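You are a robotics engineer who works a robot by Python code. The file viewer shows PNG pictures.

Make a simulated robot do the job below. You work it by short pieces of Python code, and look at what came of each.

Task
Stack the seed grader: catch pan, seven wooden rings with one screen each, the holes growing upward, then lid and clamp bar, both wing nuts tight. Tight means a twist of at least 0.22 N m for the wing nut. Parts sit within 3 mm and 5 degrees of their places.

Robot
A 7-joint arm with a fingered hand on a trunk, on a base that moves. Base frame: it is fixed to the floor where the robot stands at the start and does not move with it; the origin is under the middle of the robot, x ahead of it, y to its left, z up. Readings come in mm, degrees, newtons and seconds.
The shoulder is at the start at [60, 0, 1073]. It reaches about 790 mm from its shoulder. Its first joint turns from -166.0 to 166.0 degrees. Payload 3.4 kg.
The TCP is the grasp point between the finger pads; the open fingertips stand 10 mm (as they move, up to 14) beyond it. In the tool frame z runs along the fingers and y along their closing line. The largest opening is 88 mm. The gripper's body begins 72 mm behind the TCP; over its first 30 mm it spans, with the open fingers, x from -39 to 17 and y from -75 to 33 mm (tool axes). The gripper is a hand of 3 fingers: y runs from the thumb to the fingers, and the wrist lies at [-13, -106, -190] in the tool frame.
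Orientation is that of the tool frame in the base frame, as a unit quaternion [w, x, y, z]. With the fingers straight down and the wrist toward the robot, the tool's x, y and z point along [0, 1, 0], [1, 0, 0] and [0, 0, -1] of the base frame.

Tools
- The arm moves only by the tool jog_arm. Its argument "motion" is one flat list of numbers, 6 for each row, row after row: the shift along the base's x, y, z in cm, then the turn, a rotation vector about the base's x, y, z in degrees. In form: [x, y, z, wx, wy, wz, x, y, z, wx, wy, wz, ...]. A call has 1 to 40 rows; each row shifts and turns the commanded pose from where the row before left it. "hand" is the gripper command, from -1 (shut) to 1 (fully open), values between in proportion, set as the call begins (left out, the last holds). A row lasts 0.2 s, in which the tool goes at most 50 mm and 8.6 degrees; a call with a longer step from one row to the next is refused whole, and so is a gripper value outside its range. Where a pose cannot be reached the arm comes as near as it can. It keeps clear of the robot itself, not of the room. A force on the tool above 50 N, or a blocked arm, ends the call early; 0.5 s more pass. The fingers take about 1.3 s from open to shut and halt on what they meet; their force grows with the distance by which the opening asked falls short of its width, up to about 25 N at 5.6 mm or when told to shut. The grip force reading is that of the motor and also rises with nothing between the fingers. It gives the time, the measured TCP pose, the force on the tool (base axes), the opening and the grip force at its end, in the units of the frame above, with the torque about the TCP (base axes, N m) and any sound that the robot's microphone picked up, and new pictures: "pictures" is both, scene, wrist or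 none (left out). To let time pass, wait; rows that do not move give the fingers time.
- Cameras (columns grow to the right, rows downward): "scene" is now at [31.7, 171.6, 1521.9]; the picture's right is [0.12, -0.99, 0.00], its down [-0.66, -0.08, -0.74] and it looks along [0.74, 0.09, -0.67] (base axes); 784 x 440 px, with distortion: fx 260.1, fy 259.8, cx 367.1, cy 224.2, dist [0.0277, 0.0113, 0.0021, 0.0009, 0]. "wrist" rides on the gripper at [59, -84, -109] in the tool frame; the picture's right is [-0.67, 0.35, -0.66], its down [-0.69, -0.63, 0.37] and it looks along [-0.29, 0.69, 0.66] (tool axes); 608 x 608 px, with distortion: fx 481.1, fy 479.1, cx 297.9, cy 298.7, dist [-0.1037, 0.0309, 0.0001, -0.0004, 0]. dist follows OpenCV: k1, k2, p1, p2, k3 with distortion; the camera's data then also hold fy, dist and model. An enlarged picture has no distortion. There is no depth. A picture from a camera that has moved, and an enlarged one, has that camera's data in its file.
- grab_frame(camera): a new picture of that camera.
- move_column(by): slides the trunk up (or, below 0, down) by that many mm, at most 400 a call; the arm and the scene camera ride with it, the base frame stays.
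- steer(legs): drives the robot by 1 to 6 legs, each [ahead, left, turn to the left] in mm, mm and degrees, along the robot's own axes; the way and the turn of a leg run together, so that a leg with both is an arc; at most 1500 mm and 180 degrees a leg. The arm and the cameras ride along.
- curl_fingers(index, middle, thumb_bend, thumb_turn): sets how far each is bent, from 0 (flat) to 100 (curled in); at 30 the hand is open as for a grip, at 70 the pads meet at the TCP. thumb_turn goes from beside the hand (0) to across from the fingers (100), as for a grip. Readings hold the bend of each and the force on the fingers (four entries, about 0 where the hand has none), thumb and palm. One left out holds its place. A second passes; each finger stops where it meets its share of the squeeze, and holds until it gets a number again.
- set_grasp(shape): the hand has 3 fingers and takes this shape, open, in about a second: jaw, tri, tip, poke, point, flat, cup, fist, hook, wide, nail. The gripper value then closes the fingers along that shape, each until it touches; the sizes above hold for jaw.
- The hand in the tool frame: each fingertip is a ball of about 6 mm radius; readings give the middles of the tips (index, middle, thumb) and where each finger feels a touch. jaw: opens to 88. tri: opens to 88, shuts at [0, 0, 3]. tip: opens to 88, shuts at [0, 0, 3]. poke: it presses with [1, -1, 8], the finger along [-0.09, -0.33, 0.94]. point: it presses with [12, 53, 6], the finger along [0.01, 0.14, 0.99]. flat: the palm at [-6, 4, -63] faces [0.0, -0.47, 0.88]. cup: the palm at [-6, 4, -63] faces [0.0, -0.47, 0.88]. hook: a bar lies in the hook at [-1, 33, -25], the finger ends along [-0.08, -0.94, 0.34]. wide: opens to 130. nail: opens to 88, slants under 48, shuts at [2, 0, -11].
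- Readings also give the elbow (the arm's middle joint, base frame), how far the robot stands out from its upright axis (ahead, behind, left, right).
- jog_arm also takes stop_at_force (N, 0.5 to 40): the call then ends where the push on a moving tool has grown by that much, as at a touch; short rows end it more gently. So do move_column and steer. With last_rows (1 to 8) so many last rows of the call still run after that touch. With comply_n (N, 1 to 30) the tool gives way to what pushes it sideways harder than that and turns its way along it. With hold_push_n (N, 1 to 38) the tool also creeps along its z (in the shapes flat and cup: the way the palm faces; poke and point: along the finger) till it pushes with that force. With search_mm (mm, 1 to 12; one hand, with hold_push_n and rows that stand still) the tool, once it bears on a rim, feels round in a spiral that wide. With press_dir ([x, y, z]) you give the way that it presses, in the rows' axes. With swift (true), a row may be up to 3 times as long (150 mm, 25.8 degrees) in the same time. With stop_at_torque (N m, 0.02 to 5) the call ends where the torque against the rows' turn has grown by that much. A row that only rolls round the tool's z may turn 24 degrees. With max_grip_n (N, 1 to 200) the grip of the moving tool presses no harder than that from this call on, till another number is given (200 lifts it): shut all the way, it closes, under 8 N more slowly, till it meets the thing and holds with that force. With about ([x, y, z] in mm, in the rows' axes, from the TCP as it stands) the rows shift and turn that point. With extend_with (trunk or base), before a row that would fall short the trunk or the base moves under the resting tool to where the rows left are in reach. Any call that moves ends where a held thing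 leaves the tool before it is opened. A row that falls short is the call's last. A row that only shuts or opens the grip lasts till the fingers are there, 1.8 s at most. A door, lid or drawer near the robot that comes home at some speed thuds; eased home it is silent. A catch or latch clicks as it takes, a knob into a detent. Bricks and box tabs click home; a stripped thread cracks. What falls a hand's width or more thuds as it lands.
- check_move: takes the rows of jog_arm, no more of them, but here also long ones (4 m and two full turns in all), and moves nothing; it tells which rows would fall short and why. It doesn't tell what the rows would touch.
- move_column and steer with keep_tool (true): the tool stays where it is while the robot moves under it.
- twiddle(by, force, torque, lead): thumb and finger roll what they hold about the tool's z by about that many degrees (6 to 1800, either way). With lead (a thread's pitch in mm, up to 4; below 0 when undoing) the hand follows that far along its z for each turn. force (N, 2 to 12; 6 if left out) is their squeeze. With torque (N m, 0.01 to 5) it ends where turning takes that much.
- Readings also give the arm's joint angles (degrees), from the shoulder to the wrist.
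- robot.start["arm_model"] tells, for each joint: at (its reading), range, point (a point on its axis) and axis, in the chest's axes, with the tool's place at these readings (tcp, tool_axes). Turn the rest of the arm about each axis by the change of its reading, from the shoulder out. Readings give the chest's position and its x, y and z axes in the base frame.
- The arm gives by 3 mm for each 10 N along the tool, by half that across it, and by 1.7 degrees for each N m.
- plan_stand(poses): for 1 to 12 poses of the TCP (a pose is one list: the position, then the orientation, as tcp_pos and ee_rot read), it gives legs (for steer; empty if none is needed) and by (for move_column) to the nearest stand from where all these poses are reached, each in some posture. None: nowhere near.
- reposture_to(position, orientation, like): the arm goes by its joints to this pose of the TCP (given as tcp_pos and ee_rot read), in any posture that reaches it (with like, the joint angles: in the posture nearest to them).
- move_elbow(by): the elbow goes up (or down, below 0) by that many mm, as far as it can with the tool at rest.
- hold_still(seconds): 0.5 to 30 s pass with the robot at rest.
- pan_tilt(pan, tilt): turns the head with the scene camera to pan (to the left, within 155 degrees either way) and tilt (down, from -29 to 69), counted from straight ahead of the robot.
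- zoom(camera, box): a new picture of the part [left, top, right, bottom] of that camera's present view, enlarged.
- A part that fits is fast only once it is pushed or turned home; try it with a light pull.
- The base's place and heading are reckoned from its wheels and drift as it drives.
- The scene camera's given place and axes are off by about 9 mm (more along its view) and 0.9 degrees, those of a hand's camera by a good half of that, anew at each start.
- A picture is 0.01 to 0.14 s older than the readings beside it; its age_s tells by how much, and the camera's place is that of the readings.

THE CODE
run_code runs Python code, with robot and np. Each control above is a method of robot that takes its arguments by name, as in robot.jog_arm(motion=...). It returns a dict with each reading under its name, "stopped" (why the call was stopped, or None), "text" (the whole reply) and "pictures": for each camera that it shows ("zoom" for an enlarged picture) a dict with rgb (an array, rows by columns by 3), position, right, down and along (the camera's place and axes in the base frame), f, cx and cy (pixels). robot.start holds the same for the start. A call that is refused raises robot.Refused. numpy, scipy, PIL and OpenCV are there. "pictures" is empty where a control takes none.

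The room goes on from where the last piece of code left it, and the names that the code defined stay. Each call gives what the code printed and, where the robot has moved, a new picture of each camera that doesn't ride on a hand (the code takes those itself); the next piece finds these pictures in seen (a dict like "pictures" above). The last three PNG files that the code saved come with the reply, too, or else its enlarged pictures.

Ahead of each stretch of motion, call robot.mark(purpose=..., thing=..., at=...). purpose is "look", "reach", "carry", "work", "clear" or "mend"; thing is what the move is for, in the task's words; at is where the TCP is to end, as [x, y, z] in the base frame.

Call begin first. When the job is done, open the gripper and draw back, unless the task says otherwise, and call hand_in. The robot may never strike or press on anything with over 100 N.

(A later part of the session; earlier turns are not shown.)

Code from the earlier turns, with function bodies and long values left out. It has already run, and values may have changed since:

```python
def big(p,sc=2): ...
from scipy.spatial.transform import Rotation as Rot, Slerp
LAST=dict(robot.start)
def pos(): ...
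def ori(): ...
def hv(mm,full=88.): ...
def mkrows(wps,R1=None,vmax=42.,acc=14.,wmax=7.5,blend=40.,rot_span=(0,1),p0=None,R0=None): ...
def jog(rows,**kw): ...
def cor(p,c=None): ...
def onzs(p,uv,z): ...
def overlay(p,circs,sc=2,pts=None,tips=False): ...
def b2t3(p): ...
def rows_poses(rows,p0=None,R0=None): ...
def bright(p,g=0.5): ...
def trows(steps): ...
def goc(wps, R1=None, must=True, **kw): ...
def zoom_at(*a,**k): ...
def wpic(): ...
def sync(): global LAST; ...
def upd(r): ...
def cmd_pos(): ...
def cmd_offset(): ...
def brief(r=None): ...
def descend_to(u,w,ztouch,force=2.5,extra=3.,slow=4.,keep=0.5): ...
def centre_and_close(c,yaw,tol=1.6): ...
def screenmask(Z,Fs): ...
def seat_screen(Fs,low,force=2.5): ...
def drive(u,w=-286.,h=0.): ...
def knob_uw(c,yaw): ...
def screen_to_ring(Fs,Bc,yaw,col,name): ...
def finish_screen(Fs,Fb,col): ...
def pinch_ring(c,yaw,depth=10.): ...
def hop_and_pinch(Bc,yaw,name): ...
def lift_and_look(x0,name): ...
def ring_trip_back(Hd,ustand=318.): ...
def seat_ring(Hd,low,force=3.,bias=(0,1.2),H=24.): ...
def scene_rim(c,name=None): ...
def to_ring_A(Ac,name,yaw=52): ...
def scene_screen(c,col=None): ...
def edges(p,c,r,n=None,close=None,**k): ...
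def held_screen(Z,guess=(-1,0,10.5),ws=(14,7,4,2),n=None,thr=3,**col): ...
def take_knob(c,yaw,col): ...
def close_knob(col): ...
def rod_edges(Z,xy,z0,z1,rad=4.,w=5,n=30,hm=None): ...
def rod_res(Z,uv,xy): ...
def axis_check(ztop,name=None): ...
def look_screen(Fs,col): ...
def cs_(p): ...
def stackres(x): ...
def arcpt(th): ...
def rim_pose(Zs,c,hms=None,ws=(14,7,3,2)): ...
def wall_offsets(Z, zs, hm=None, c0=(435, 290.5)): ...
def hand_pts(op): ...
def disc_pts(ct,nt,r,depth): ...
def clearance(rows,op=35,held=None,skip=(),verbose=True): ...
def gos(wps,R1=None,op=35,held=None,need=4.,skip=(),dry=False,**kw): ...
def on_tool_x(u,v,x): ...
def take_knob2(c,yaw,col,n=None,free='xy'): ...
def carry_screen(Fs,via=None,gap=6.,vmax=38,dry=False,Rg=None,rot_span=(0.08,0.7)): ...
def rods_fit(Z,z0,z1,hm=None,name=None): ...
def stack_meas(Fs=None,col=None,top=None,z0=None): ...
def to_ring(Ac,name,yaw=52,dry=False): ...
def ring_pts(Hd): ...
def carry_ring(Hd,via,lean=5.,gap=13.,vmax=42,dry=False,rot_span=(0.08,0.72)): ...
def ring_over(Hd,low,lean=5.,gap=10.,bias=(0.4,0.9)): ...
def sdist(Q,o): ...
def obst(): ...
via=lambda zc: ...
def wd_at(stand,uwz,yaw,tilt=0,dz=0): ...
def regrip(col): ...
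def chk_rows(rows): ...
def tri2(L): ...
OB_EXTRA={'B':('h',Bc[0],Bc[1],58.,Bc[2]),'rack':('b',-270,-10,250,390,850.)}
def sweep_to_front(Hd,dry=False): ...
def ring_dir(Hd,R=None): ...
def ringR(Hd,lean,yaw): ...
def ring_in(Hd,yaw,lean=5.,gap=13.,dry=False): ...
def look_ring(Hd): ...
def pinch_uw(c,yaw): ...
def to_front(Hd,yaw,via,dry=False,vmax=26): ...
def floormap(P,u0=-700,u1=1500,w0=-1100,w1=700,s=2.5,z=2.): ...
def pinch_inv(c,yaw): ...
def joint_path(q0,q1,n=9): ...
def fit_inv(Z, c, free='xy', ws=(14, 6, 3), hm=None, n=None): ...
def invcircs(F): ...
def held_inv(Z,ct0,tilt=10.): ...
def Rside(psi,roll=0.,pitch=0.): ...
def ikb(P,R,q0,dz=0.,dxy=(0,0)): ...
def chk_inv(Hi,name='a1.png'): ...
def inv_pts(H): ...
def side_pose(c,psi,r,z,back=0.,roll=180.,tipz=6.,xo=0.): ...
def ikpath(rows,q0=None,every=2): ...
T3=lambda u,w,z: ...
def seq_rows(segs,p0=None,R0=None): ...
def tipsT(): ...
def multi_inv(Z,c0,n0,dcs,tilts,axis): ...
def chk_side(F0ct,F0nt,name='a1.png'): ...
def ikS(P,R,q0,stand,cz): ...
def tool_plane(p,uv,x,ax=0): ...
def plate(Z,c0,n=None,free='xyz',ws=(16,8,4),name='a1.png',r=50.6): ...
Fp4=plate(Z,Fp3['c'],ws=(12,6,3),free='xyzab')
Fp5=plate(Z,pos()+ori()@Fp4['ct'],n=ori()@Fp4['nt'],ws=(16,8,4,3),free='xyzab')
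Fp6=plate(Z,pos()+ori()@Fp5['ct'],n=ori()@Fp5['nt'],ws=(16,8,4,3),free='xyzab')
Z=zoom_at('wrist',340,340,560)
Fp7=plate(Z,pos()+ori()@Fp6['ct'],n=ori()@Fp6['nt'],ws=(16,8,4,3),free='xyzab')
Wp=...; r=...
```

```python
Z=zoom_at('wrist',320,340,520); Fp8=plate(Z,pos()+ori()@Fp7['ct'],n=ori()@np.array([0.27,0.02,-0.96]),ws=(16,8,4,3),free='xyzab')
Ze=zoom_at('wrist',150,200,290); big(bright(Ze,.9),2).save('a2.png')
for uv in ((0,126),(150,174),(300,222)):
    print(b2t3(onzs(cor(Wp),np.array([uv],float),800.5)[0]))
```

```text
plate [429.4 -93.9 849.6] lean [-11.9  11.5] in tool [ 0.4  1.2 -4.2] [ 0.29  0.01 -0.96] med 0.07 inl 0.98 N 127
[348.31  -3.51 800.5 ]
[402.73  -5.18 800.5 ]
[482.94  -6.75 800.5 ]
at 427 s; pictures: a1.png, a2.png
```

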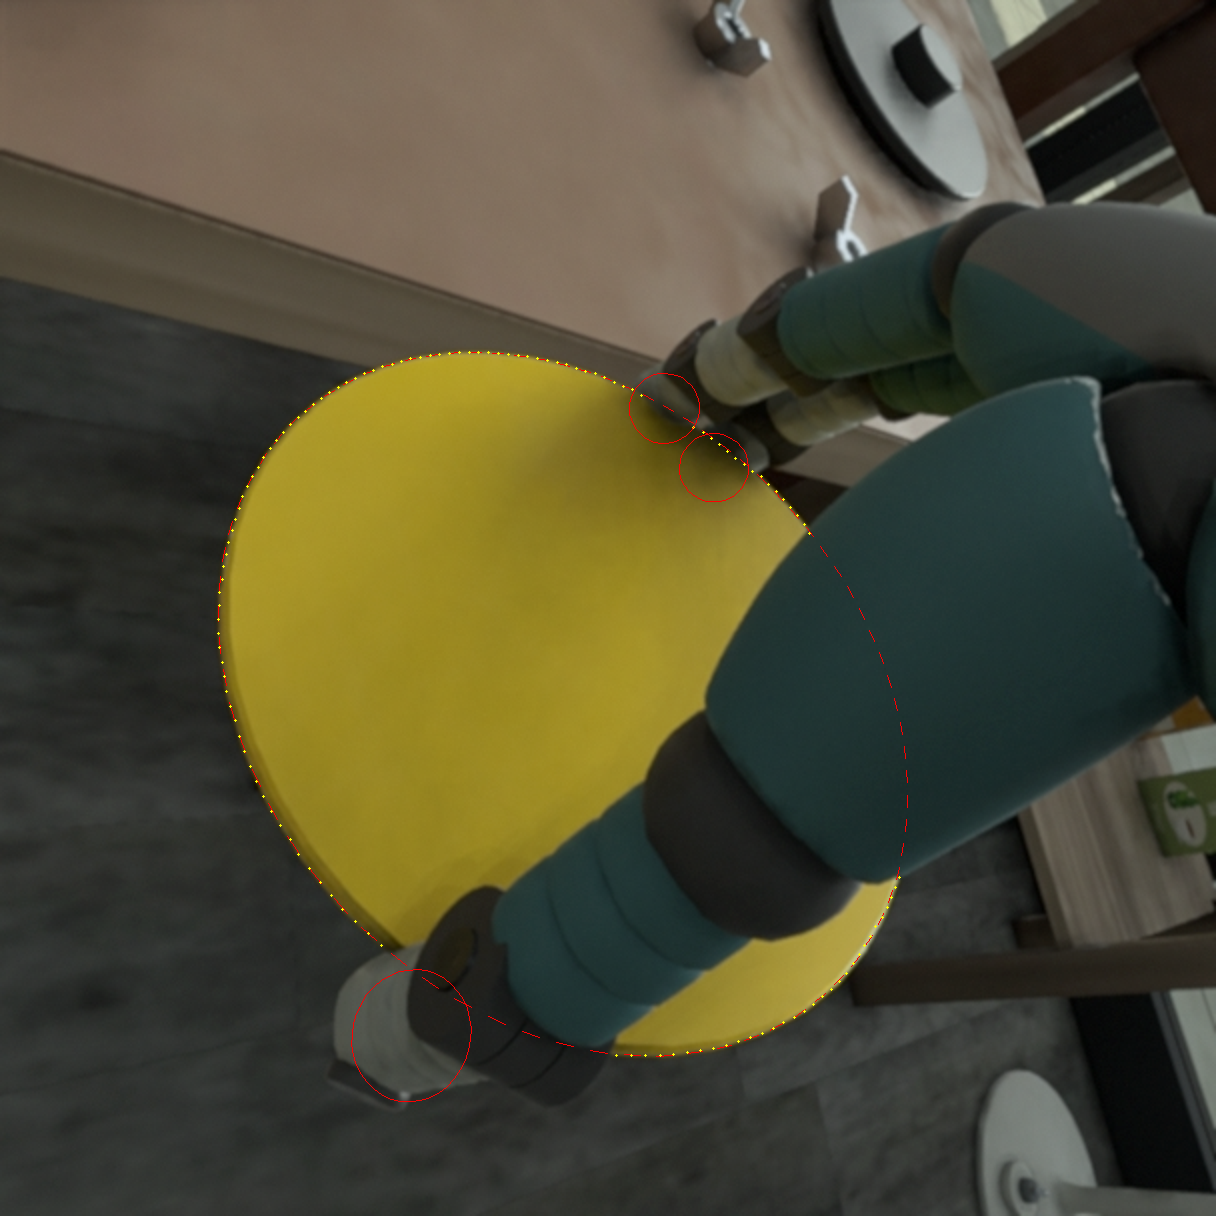

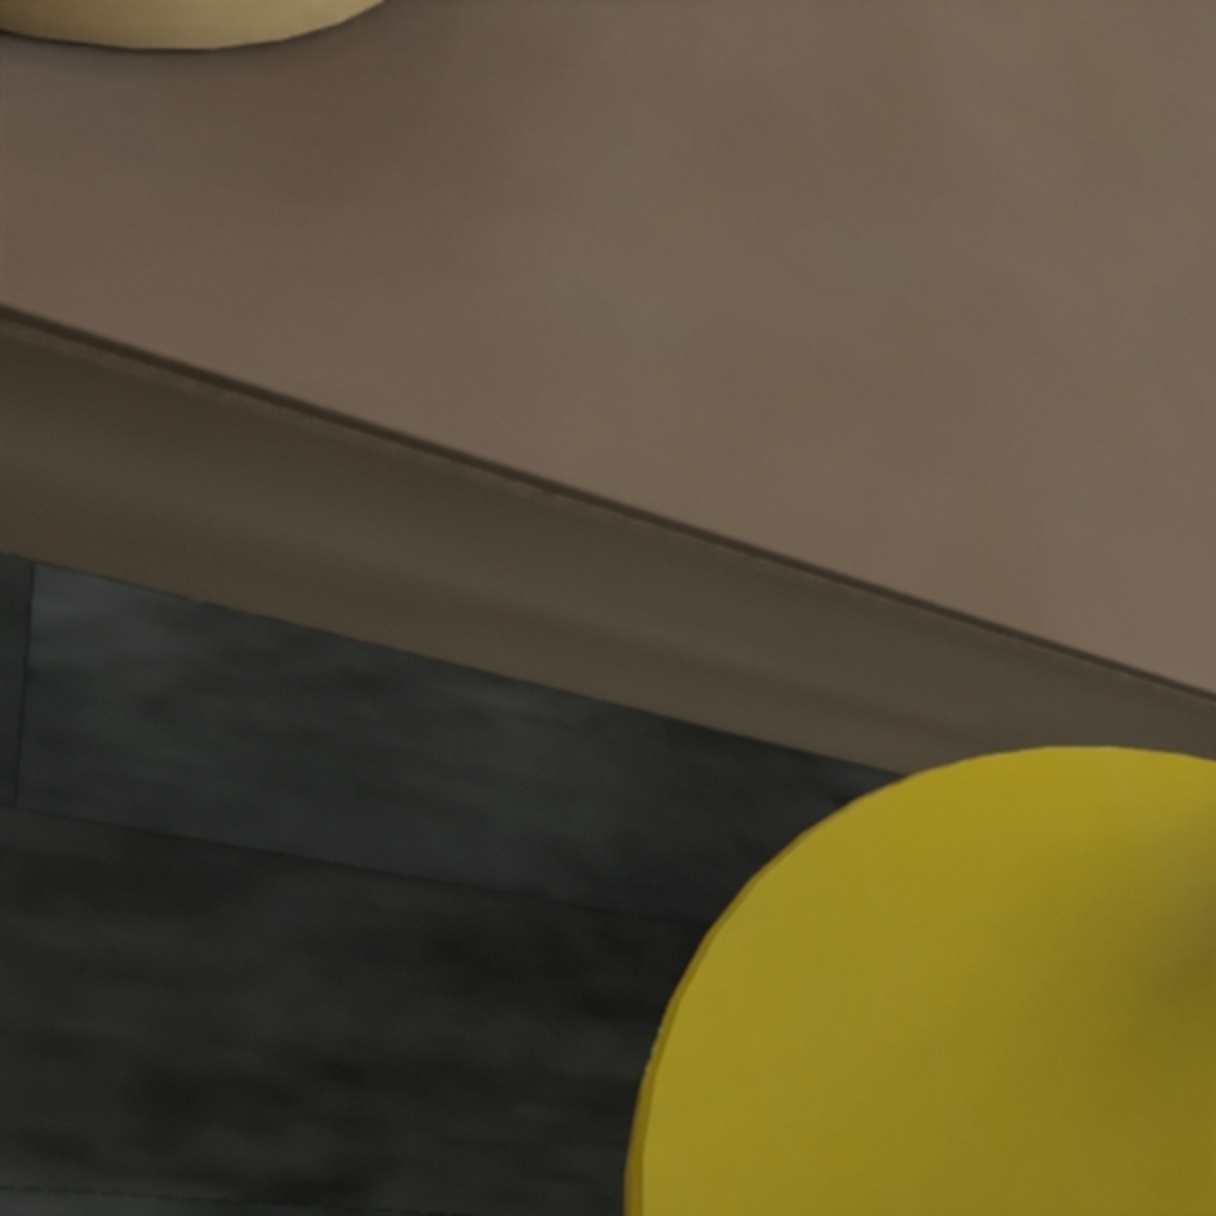

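```python
n=Fp8['n']; ax=np.cross(n,[0,0,1.]); ang=np.arcsin(np.linalg.norm(ax)); R1=Rot.from_rotvec(ax/np.linalg.norm(ax)*ang).as_matrix()@ori()
S4=np.array([470.,21.])
P1=T3(*S4,800.5+12+7)-R1@Fp8['ct']
r=goc([T3(458,-5,842),P1],R1,vmax=26,acc=8,blend=40,rot_span=(0,0.8),wmax=4); brief(); print(LAST['fingertips'],tipsT())
Z=zoom_at('wrist',320,340,520); Fp9=plate(Z,pos()+ori()@Fp8['ct'],n=ori()@Fp8['nt'],ws=(16,8,4,3),free='xyzab')
```

```text
t 430.2 tcp [469.4  19.4 816.3] cmd-true [-0.7  1.2 -1. ] F [ 0.3 -0.4 -0.2] open 94.8 grip 6.9 [4.2, 3.7, 8.1] q [63, 53, 22, 78, 16, 17, -24] 
   >> touch: [[5.1, 50.0, -2.3], [-8.6, 50.8, -3.4], [0.2, -49.3, -4.8]]
[[4.7, 54.4, 1.0], [-9.2, 53.3, 2.4], [-0.1, -53.2, -1.1]] [[500.7  64.2 817.5]
 [509.9  55.1 812.1]
 [435.6 -21.6 816.5]]
plate [470.7  19.4 820.4] lean [ 0.9 -0.4] in tool [ 0.3  0.9 -4.2] [ 0.28  0.02 -0.96] med 0.09 inl 0.99 N 125
at 430 s; pictures: scene, a1.png
```

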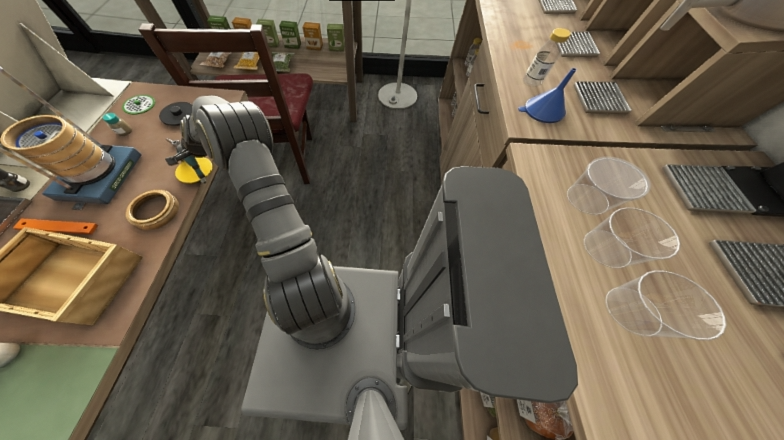

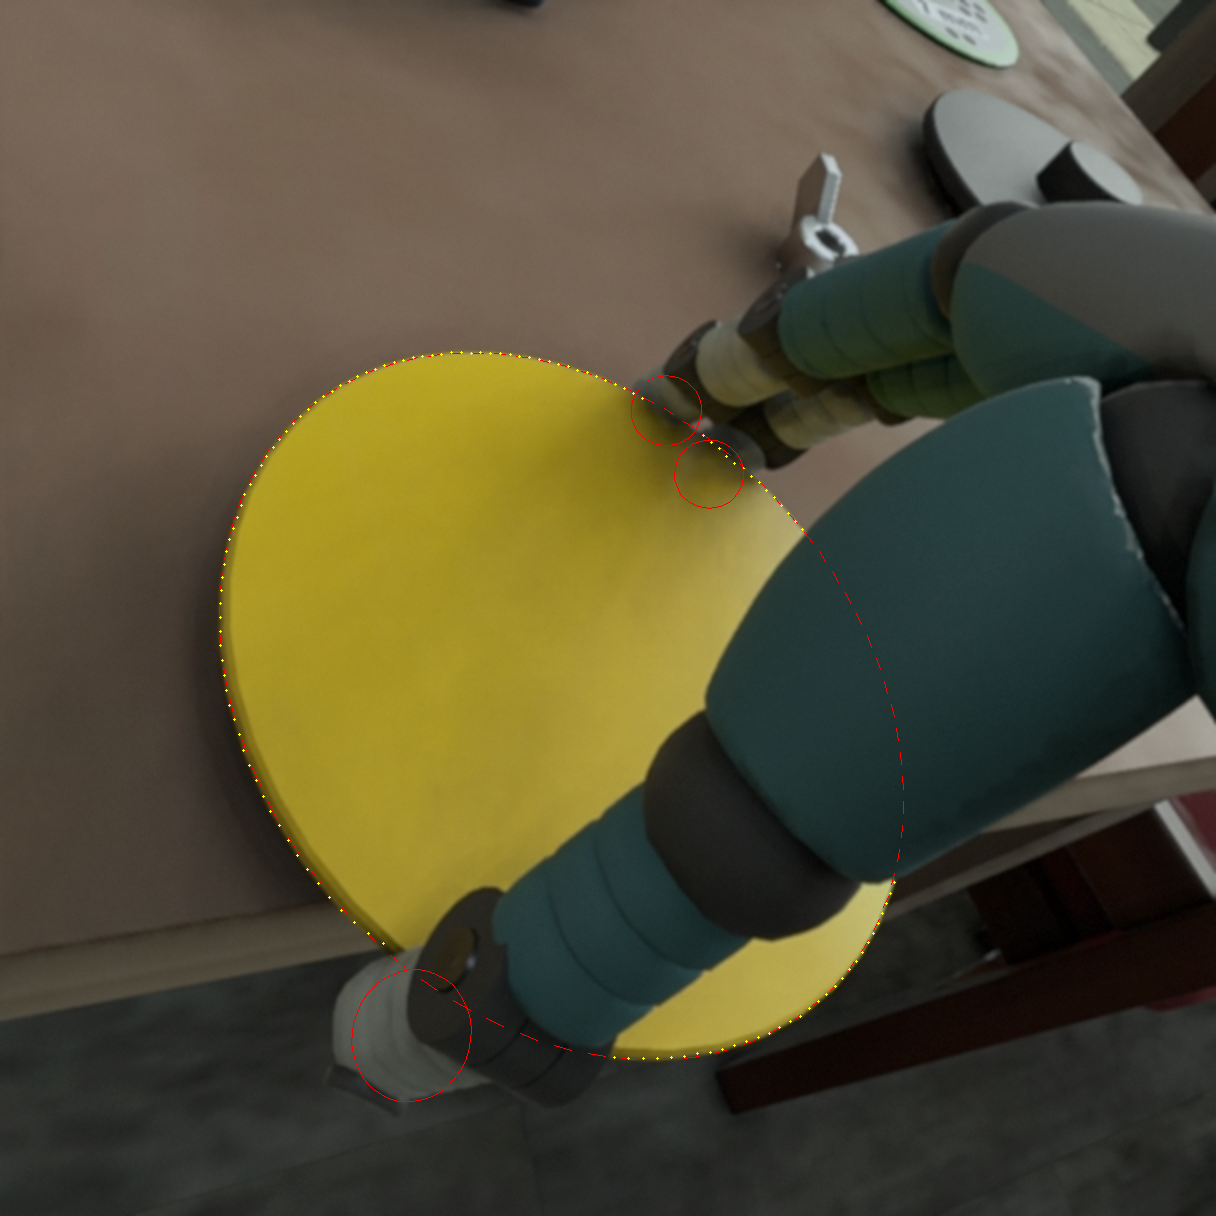

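```python
for uv in ((0,476.5),(165,452),(550,386)):
    print(b2t3(onzs(cor(Z),np.array([uv],float),800.5)[0]))
r=jog(trows([(0,0,-3),(0,0,-2),(0,0,-1.2),(0,0,-0.8)]),stop_at_force=1.5); brief(); print(tipsT())
robot.mark(purpose='clear',thing='4 mm screen',at=[float(x) for x in pos()+[0,0,34]])
r=jog(np.r_[np.zeros((3,6)),trows([(0,0,8),(0,0,13),(0,0,13)])],hand=hv(116,130)); brief()
Z=zoom_at('wrist',250,380,440); Fp10=plate(Z,np.r_[Fp9['c'][:2],813.],ws=(16,8,4,3),free='xyzab')
```

```text
[399.58  -3.23 800.5 ]
[434.67  -3.92 800.5 ]
[590.13  -3.69 800.5 ]
t 431.8 tcp [469.8  19.9 810.8] cmd-true [-1.1  0.7 -0.5] F [-0.4  0.1  1.3] open 94.8 grip 7.1 [4.3, 4.9, 8.0] q [63, 54, 23, 78, 16, 17, -24] | stopped
   >> touch: [[5.4, 50.3, -1.3], [-10.7, 53.4, 0.5], [-0.4, -49.4, -5.3]] / stopped in row 4
[[501.1  64.7 812.1]
 [510.3  55.6 806.8]
 [436.  -21.2 810.9]]
t 434.6 tcp [467.9  22.2 845.2] cmd-true [ 0.6 -1.6 -1.1] F [ 0.9 -0.8  0.3] open 115.8 grip 0.1 [0.0, 0.0, 0.0] q [62, 49, 21, 78, 16, 20, -21] 
plate [470.5  20.5 813.1] lean [-0.4 -0.6] in tool [-12.3  -0.2  29.8] [ 0.29  0.   -0.96] med 0.01 inl 1.00 N 115
at 435 s; pictures: scene, a1.png
```

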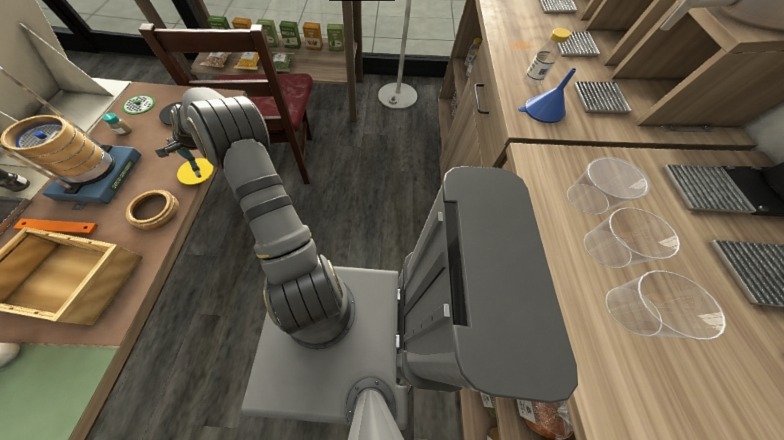

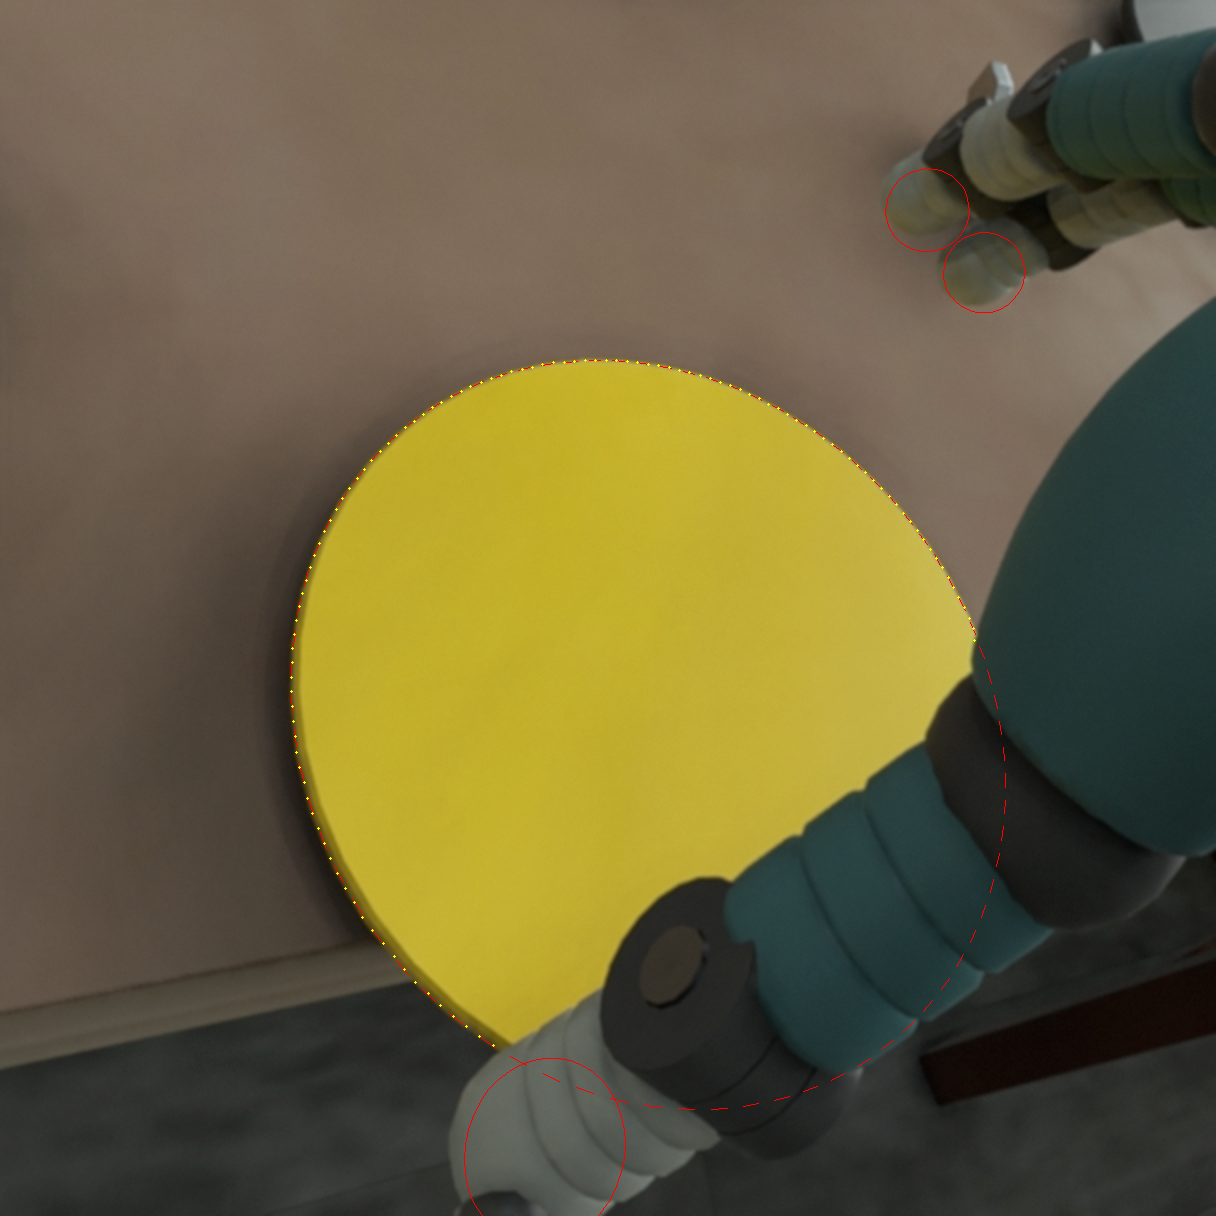

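```python
S4=b2t3(Fp10['c'])[:2]; OB_EXTRA['s4']=('h',S4[0],S4[1],50.5,815.)
for psi,psi2 in ((-8,-8),(-8,5),(0,0),(-15,-15)):
    P0,R0=side_pose(S4,psi,37,813,back=30,tipz=3.5); P1,_=side_pose(S4,psi,37,813,tipz=3.5)
    P2=P1+[0,0,62]; P3,R3=side_pose(S4,psi2,37,802,tipz=3.5,roll=0)
    rows=seq_rows([(T3(470,-30,880),Rot.from_rotvec(Rot.from_matrix(R0@ori().T).as_rotvec()*0.45).as_matrix()@ori(),5),(P0,R0,5),(P1,R0,1),(P2,R0,2),(P2,Rside((psi+psi2)/2,90),8),(P2,R3,8),(P3,R3,2),(P3-R3[:,2]*40,R3,1)])
    print(psi,psi2,chk_rows(rows).split('\n')[0])
    if (psi,psi2)==(-8,-8): ikpath(rows)
```

```text
-8 -8 every row is in reach
0 [469.  11. 851.] [64, 48, 21, 80, 22, 22, -15] err 0.1 wrist [ 460. -122. 1024.] elbow [ 278. -328. 1173.]
2 [469. -10. 866.] [69, 45, 21, 84, 33, 27, -2] err 0.1 wrist [ 472. -157. 1026.] elbow [ 279. -346. 1182.]
4 [470. -30. 880.] [73, 42, 20, 90, 44, 30, 11] err 0.1 wrist [ 476. -193. 1025.] elbow [ 276. -364. 1194.]
6 [466. -38. 853.] [78, 45, 23, 96, 60, 27, 22] err 0.0 wrist [ 462. -216.  978.] elbow [ 289. -376. 1183.]
8 [463. -45. 826.] [84, 49, 28, 103, 80, 24, 28] err 0.0 wrist [ 437. -232.  936.] elbow [ 304. -393. 1169.]
10 [465. -20. 813.] [83, 55, 32, 101, 89, 19, 34] err 0.0 wrist [ 426. -206.  919.] elbow [ 315. -386. 1148.]
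12 [465. -20. 875.] [82, 43, 31, 104, 80, 22, 51] err 0.1 wrist [ 426. -206.  981.] elbow [ 283. -385. 1193.]
14 [465. -20. 875.] [61, 37, 10, 111, 131, 27, -3] err 0.1 wrist [ 387. -200.  968.] elbow [ 246. -337. 1211.]
16 [465. -20. 875.] [18, 44, -33, 116, 158, 46, -18] err 0.1 wrist [ 355. -196.  941.] elbow [ 171. -245. 1188.]
18 [465. -20. 875.] [73, 49, 28, 116, 164, 56, -91] err 30.5 wrist [ 336. -195.  903.] elbow [ 293. -354. 1169.]
20 [465. -20. 875.] [98, 80, 54, 112, 155, 64, -138] err 0.1 wrist [ 334. -193.  862.] elbow [ 350. -442. 1050.]
22 [465. -20. 875.] [92, 81, 46, 105, 141, 75, -144] err 0.1 wrist [ 346. -194.  823.] elbow [ 350. -418. 1041.]
24 [465. -20. 875.] [85, 81, 37, 96, 131, 85, -151] err 0.1 wrist [ 373. -198.  791.] elbow [ 348. -391. 1036.]
26 [465. -20. 875.] [80, 82, 30, 86, 123, 92, -159] err 0.1 wrist [ 410. -203.  772.] elbow [ 344. -370. 1029.]
28 [465. -20. 875.] [76, 83, 24, 75, 114, 97, -169] err 0.1 wrist [ 451. -209.  769.] elbow [ 340. -356. 1022.]
30 [465. -20. 802.] [74, 100, 25, 57, 109, 97, -167] err 0.0 wrist [ 451. -209.  696.] elbow [ 326. -350.  946.]
31 [459. -59. 802.] [85, 99, 30, 66, 97, 96, -170] err 0.0 wrist [ 445. -249.  696.] elbow [ 339. -394.  951.]
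-8 5 every row is in reach
0 0 every row is in reach
-15 -15 every row is in reach
at 435 s; pictures: scene
```

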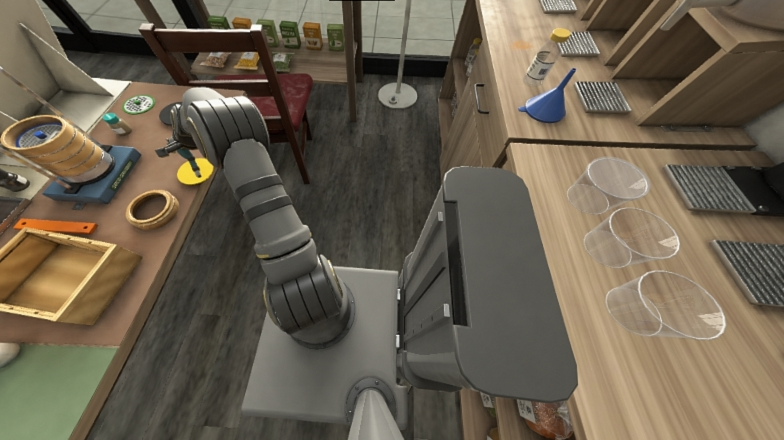

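```python
PSI=-8.
P,R=side_pose(S4,PSI,37,813,back=26,tipz=3.5)
robot.mark(purpose='mend',thing='4 mm screen, side pinch to turn it knob-up',at=[float(x) for x in side_pose(S4,PSI,37,813,tipz=3.5)[0]])
r=gos([T3(468,-20,885),T3(460,-72,840),P],R,op=50,rot_span=(0,0.9),wmax=8.,hand=hv(24,130),need=6); brief()
print(LAST['fingertips'],tipsT())
Z=zoom_at('wrist',200,380,380); Fq=plate(Z,Fp10['c'],ws=(20,10,4,3),free='xyz')
```

```text
clearance (23 rows): s4 -1.8 (row 22, pt 0)
Traceback (most recent call last):
  File "code202", line 4, in <module>
    r=gos([T3(468,-20,885),T3(460,-72,840),P],R,op=50,rot_span=(0,0.9),wmax=8.,hand=hv(24,130),need=6); brief()
  File "code96", line 52, in gos
    assert c>need,'too close'
           ^^^^^^
AssertionError: too close
at 435 s; pictures: scene
```

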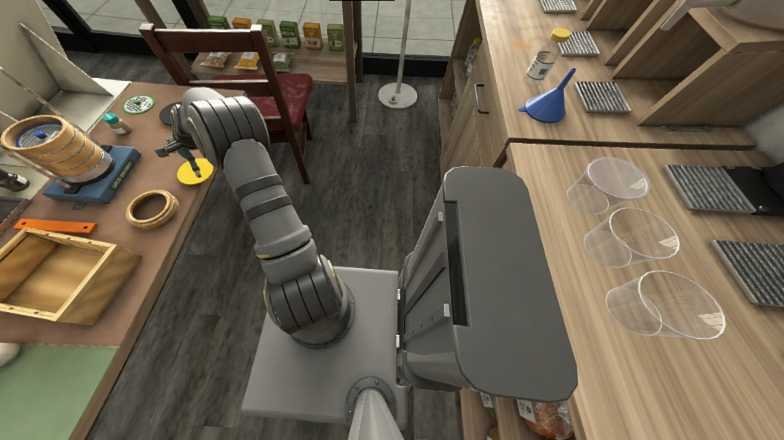

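```python
print(S4,b2t3(P))
rows=mkrows([T3(468,-20,885),T3(460,-72,840),P],R,p0=pos()+cmd_offset(),rot_span=(0,0.9),wmax=8.)
for p,Rr in rows_poses(rows,p0=pos()+cmd_offset())[-8:]: print(b2t3(p).round(1),b2t3(p+Rr@np.array([5,18,3])).round(1))
```

```text
[470.52  20.55] [461.26 -45.3  813.  ]
[461.5 -60.5 845.9] [472.2 -57.1 830.6]
[460.9 -62.9 839.4] [470.2 -60.  823.1]
[460.6 -62.4 832.4] [468.5 -59.9 815.4]
[460.6 -58.7 826.5] [467.  -56.4 808.9]
[460.9 -53.7 821.5] [466.2 -51.4 803.5]
[461.1 -49.3 817. ] [466.4 -47.  799. ]
[461.2 -46.5 814.2] [466.6 -44.2 796.2]
[461.3 -45.3 813. ] [466.6 -43.  795. ]
at 435 s; pictures: scene
```

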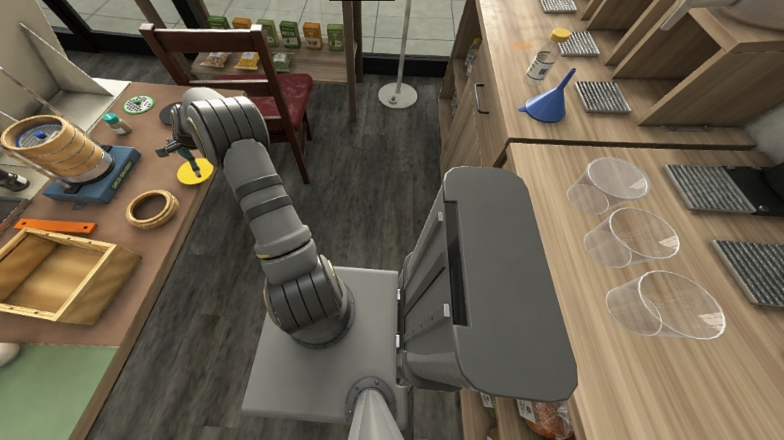

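```python
OB_EXTRA['s4']=('c',S4[0],S4[1],50.5,815.)
r=gos([T3(468,-20,885),T3(460,-74,836),P],R,op=50,rot_span=(0,0.9),wmax=8.,hand=hv(24,130),need=4); brief()
print(LAST['fingertips'],tipsT())
Z=zoom_at('wrist',200,380,380); Fq=plate(Z,Fp10['c'],ws=(20,10,4,3),free='xyz')
```

```text
clearance (23 rows): s4 5.7 (row 22, pt 0)
t 439.6 tcp [460.8 -46.7 812.3] cmd-true [0.6 1.6 0.7] F [ 0.5  0.6 -0.4] open 23.9 grip 0.0 [0.0, 0.1, 0.0] q [88, 53, 33, 105, 88, 20, 32] 
[[4.8, 18.5, 2.2], [-8.9, 18.0, 3.4], [-0.9, -18.0, 2.3]] [[465.8 -45.2 793.8]
 [452.4 -42.1 794.3]
 [460.2 -44.3 830.3]]
plate [472.6  20.4 811.3] lean [0. 0.] in tool [ 2.5  1.  68.1] [ 0. -1. -0.] med 0.13 inl 0.99 N 144
at 440 s; pictures: scene, a1.png
```

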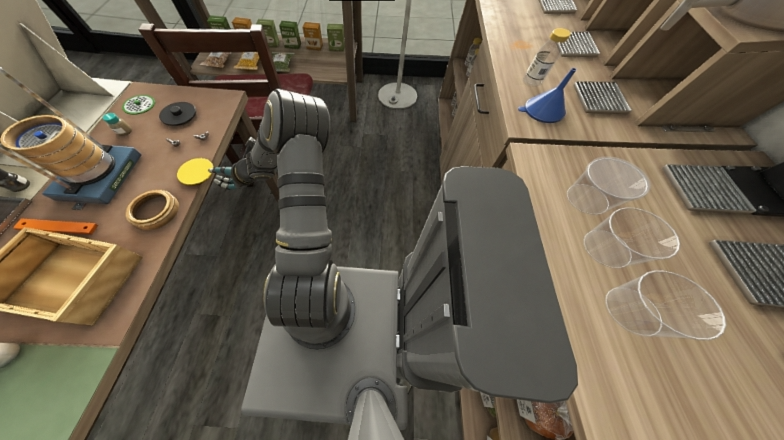

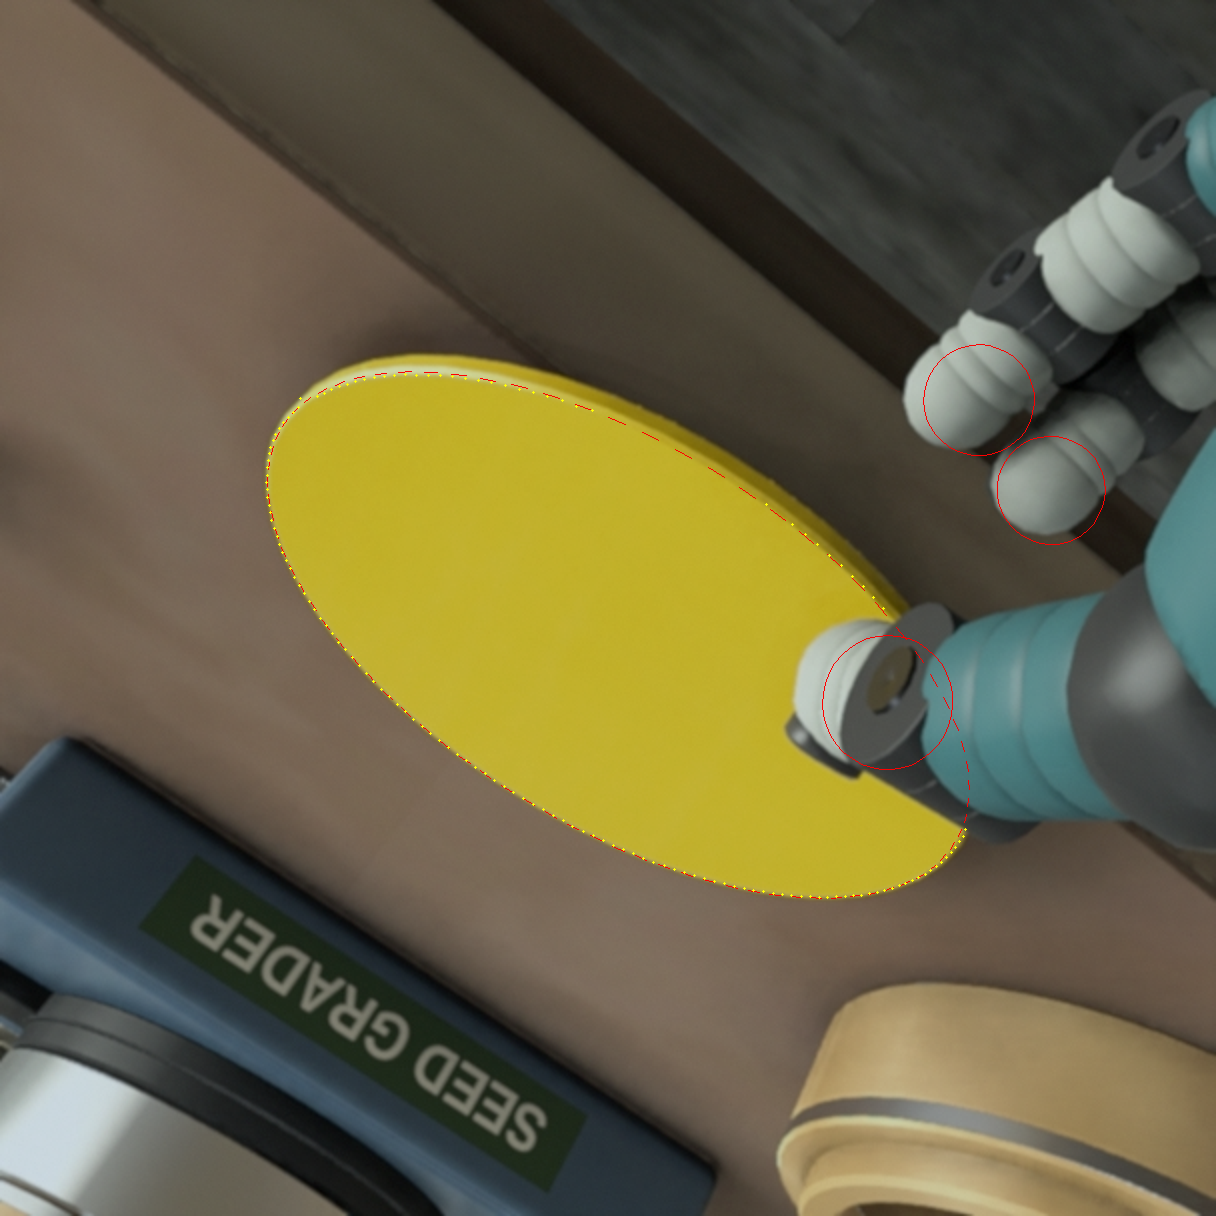

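```python
Fq2=plate(Z,Fq['c'],ws=(4,3),free='xyz',r=49.5,name=None)
R=ori(); d=R@np.array([Fq2['ct'][0]+0.5,Fq2['ct'][1]+1.3,Fq2['ct'][2]-37.5-3.5]); print(d@R)
r=jog([np.r_[d*f/10,0,0,0] for f in (0.3,0.35,0.25,0.1)],hand=hv(15,130),stop_at_force=2); brief(); print(tipsT(),LAST['fingertips'])
Z=zoom_at('wrist',260,340,380); Fq3=plate(Z,Fq2['c'],ws=(16,8,4,3),free='xyz',r=49.5)
```

```text
plate [473.3  17.  813.1] lean [0. 0.] in tool [ 3.7 -0.8 64.8] [ 0. -1. -0.] med 0.11 inl 1.00 N 140
[ 4.17  0.47 23.81]
t 441.3 tcp [469.  -23.3 812.3] cmd-true [0.  1.1 0.5] F [ 0.  -0.4 -0.4] open 17.4 grip 0.0 [0.0, 0.0, 0.0] q [84, 55, 32, 100, 86, 20, 37] 
[[474.7 -21.3 799.3]
 [460.5 -19.4 798.9]
 [469.2 -20.9 828.6]] [[5.4, 12.9, 2.7], [-8.9, 13.4, 2.7], [-0.1, -16.3, 2.4]]
plate [473.7  17.6 813.6] lean [0. 0.] in tool [-0.9 -1.4 41.1] [-0. -1.  0.] med 0.10 inl 0.99 N 142
at 441 s; pictures: scene, a1.png
```

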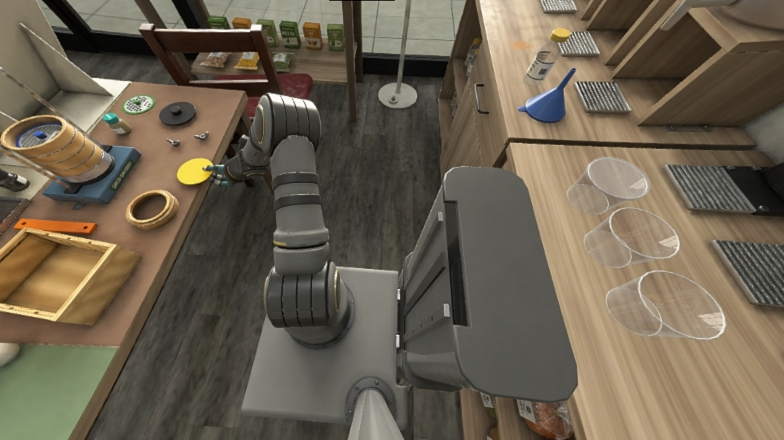

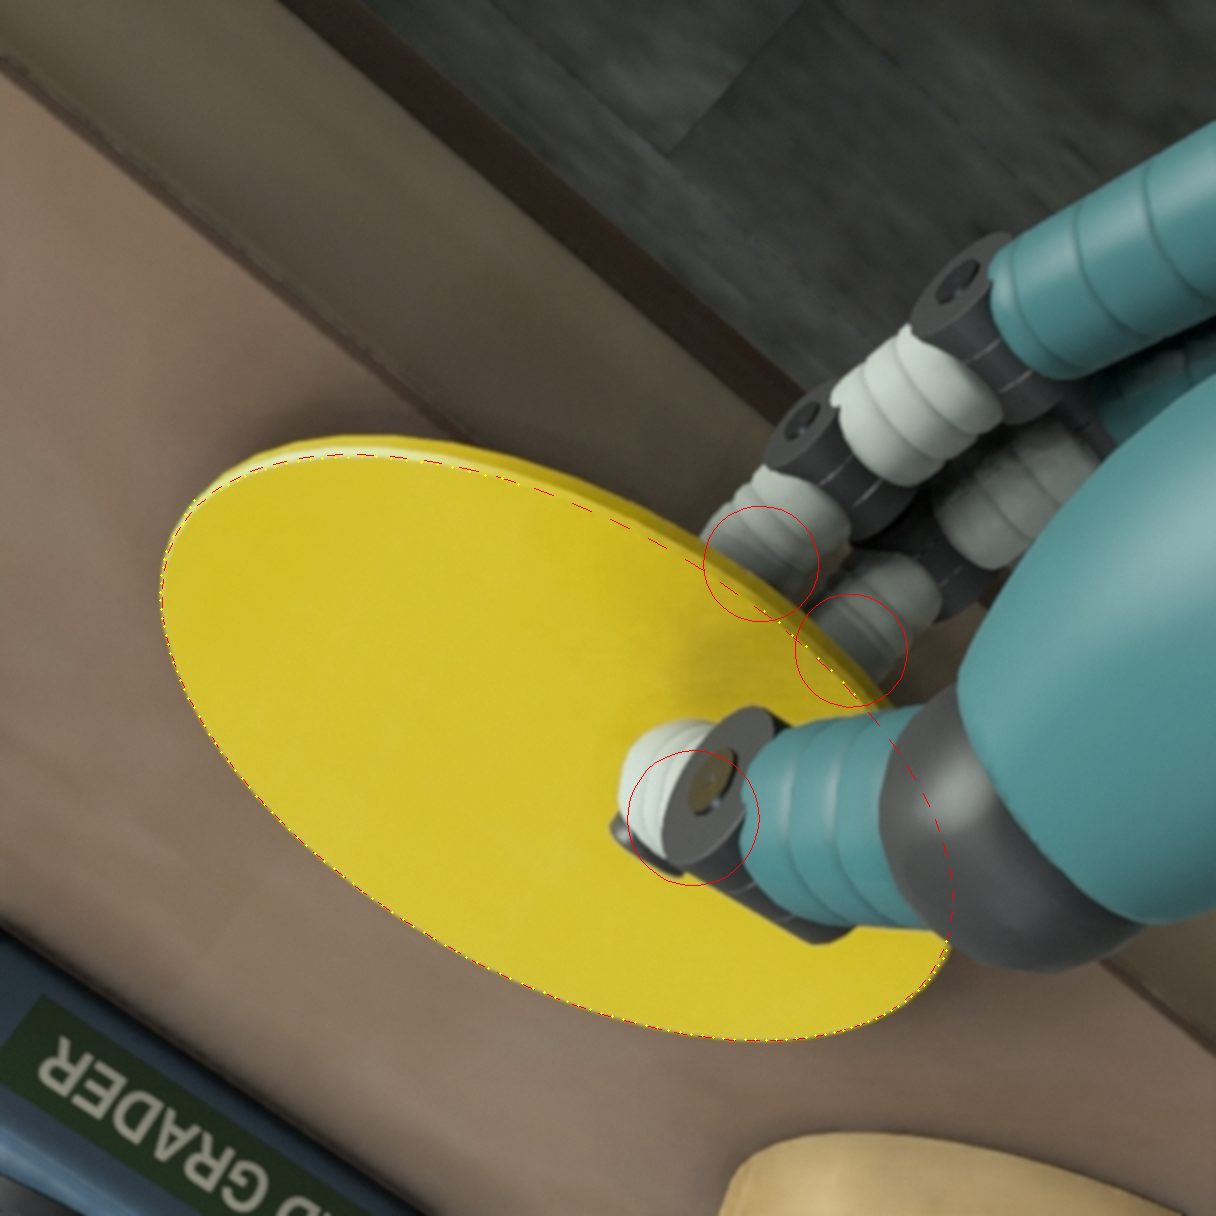

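```python
r=jog(np.zeros((1,6)),hand=-1,max_grip_n=10); brief(); print(LAST['fingertips'])
Z=zoom_at('wrist',260,340,380); Fq4=plate(Z,Fq3['c'],ws=(20,10,4,3),free='xyzab',r=49.5)
```

```text
t 442.7 tcp [469.  -23.3 812.2] cmd-true [0.1 1.1 0.5] F [-0.5  0.5  0.3] open 0.0 grip 9.9 [4.2, 3.5, 7.4] q [84, 55, 32, 100, 86, 20, 37] 
   >> mean force: [0.13, 0.07, 0.19] / touch: [[5.2, 1.1, 2.7], [-8.8, -0.3, 3.6], [0.2, -1.9, 1.4]]
[[4.7, 5.6, 3.4], [-9.2, 2.9, 3.5], [1.7, -6.9, 2.6]]
plate [475.6  15.6 814.7] lean [ 8.6 -0.3] in tool [ 1.2 -2.5 39.4] [ 0.15 -0.99  0.01] med 0.06 inl 1.00 N 165
at 443 s; pictures: scene, a1.png
```

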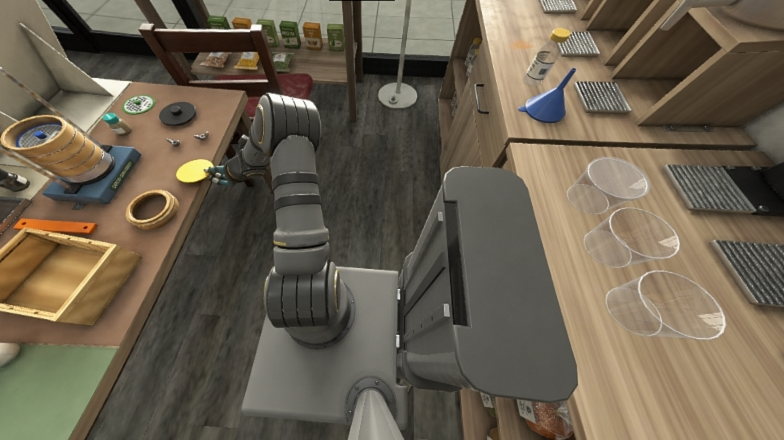

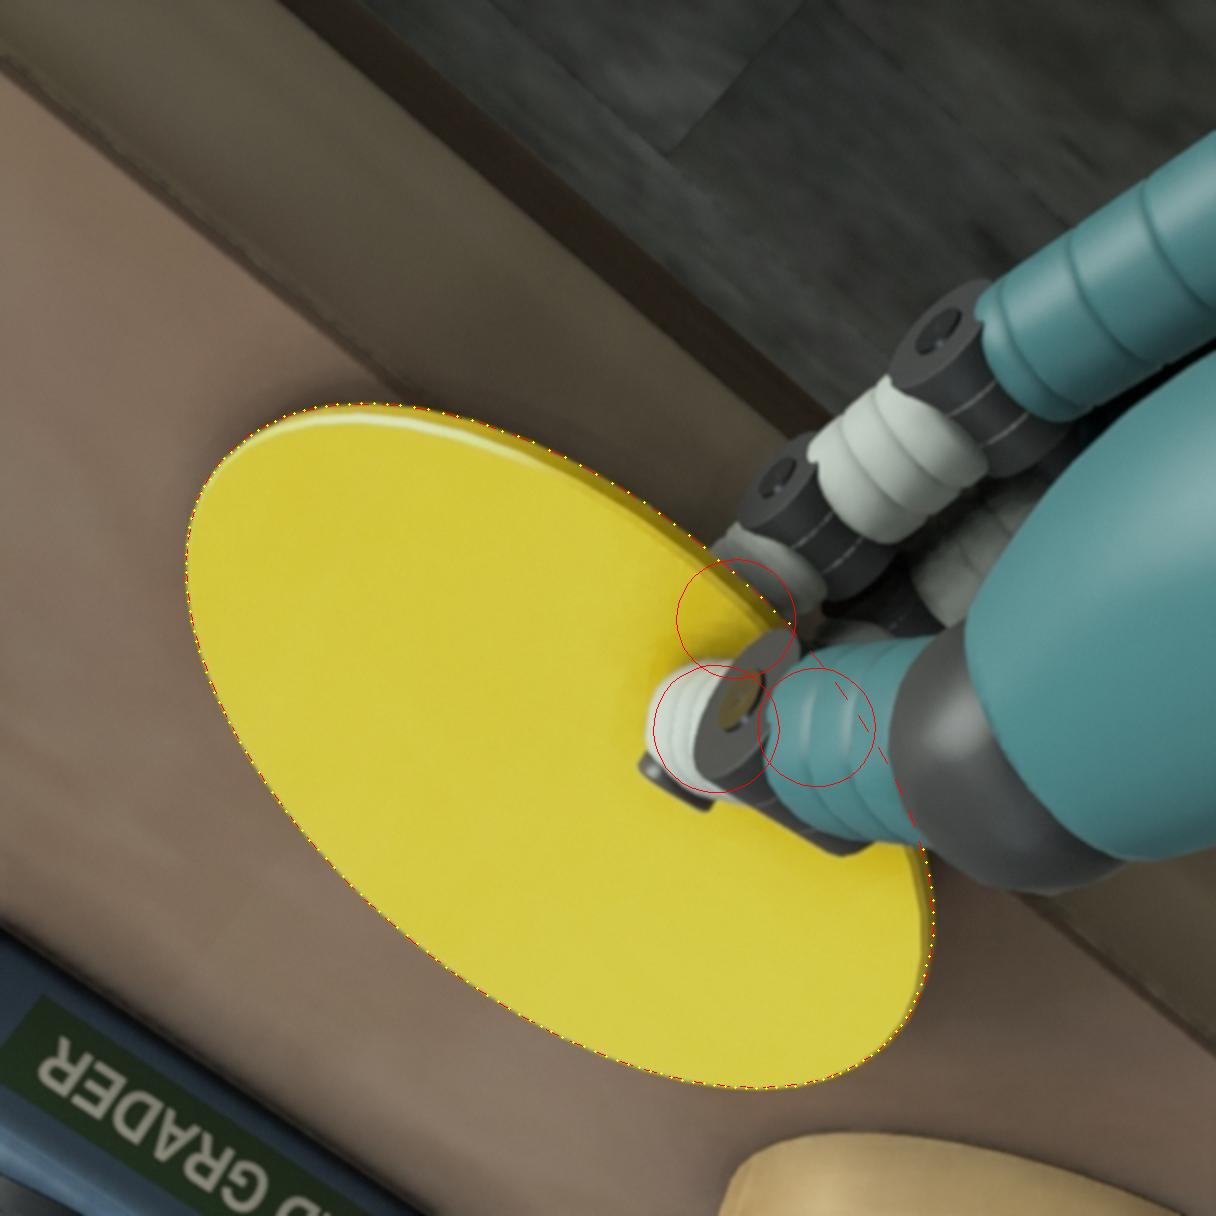

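```python
def heldplate(F,name='a1.png',r=50.3,ws=(20,10,4,3)):
    Z=zoom_at('wrist',260,340,420); return plate(Z,pos()+ori()@F['ct'],n=(ori()@F['nt']),ws=ws,free='xyzab',r=r,name=name)
robot.mark(purpose='mend',thing='4 mm screen, turned knob-up',at=[float(x) for x in T3(469,-23,802)])
r=goc([T3(469,-23,850),T3(474,22,886)],None,vmax=18,acc=5,blend=25); brief(); print(LAST['fingertips'])
Fq5=heldplate(Fq4)
```

```text
t 445.0 tcp [474.1  21.7 886.6] cmd-true [-0.1  0.4 -0.6] F [-0.1 -1.  -0.6] open 0.0 grip 9.8 [5.6, 4.4, 9.6] q [72, 45, 26, 95, 72, 22, 64] 
   >> touch: [[5.3, 1.1, 3.0], [-7.9, -1.1, 3.9], [0.5, -2.1, 2.9]]
[[4.7, 5.6, 3.4], [-9.2, 2.9, 3.5], [1.7, -6.9, 2.6]]
plate [481.3  62.8 886.2] lean [10.7  1.5] in tool [ 1.5  0.3 41.6] [ 0.18 -0.98  0.05] med 0.07 inl 0.99 N 163
at 445 s; pictures: scene, a1.png
```

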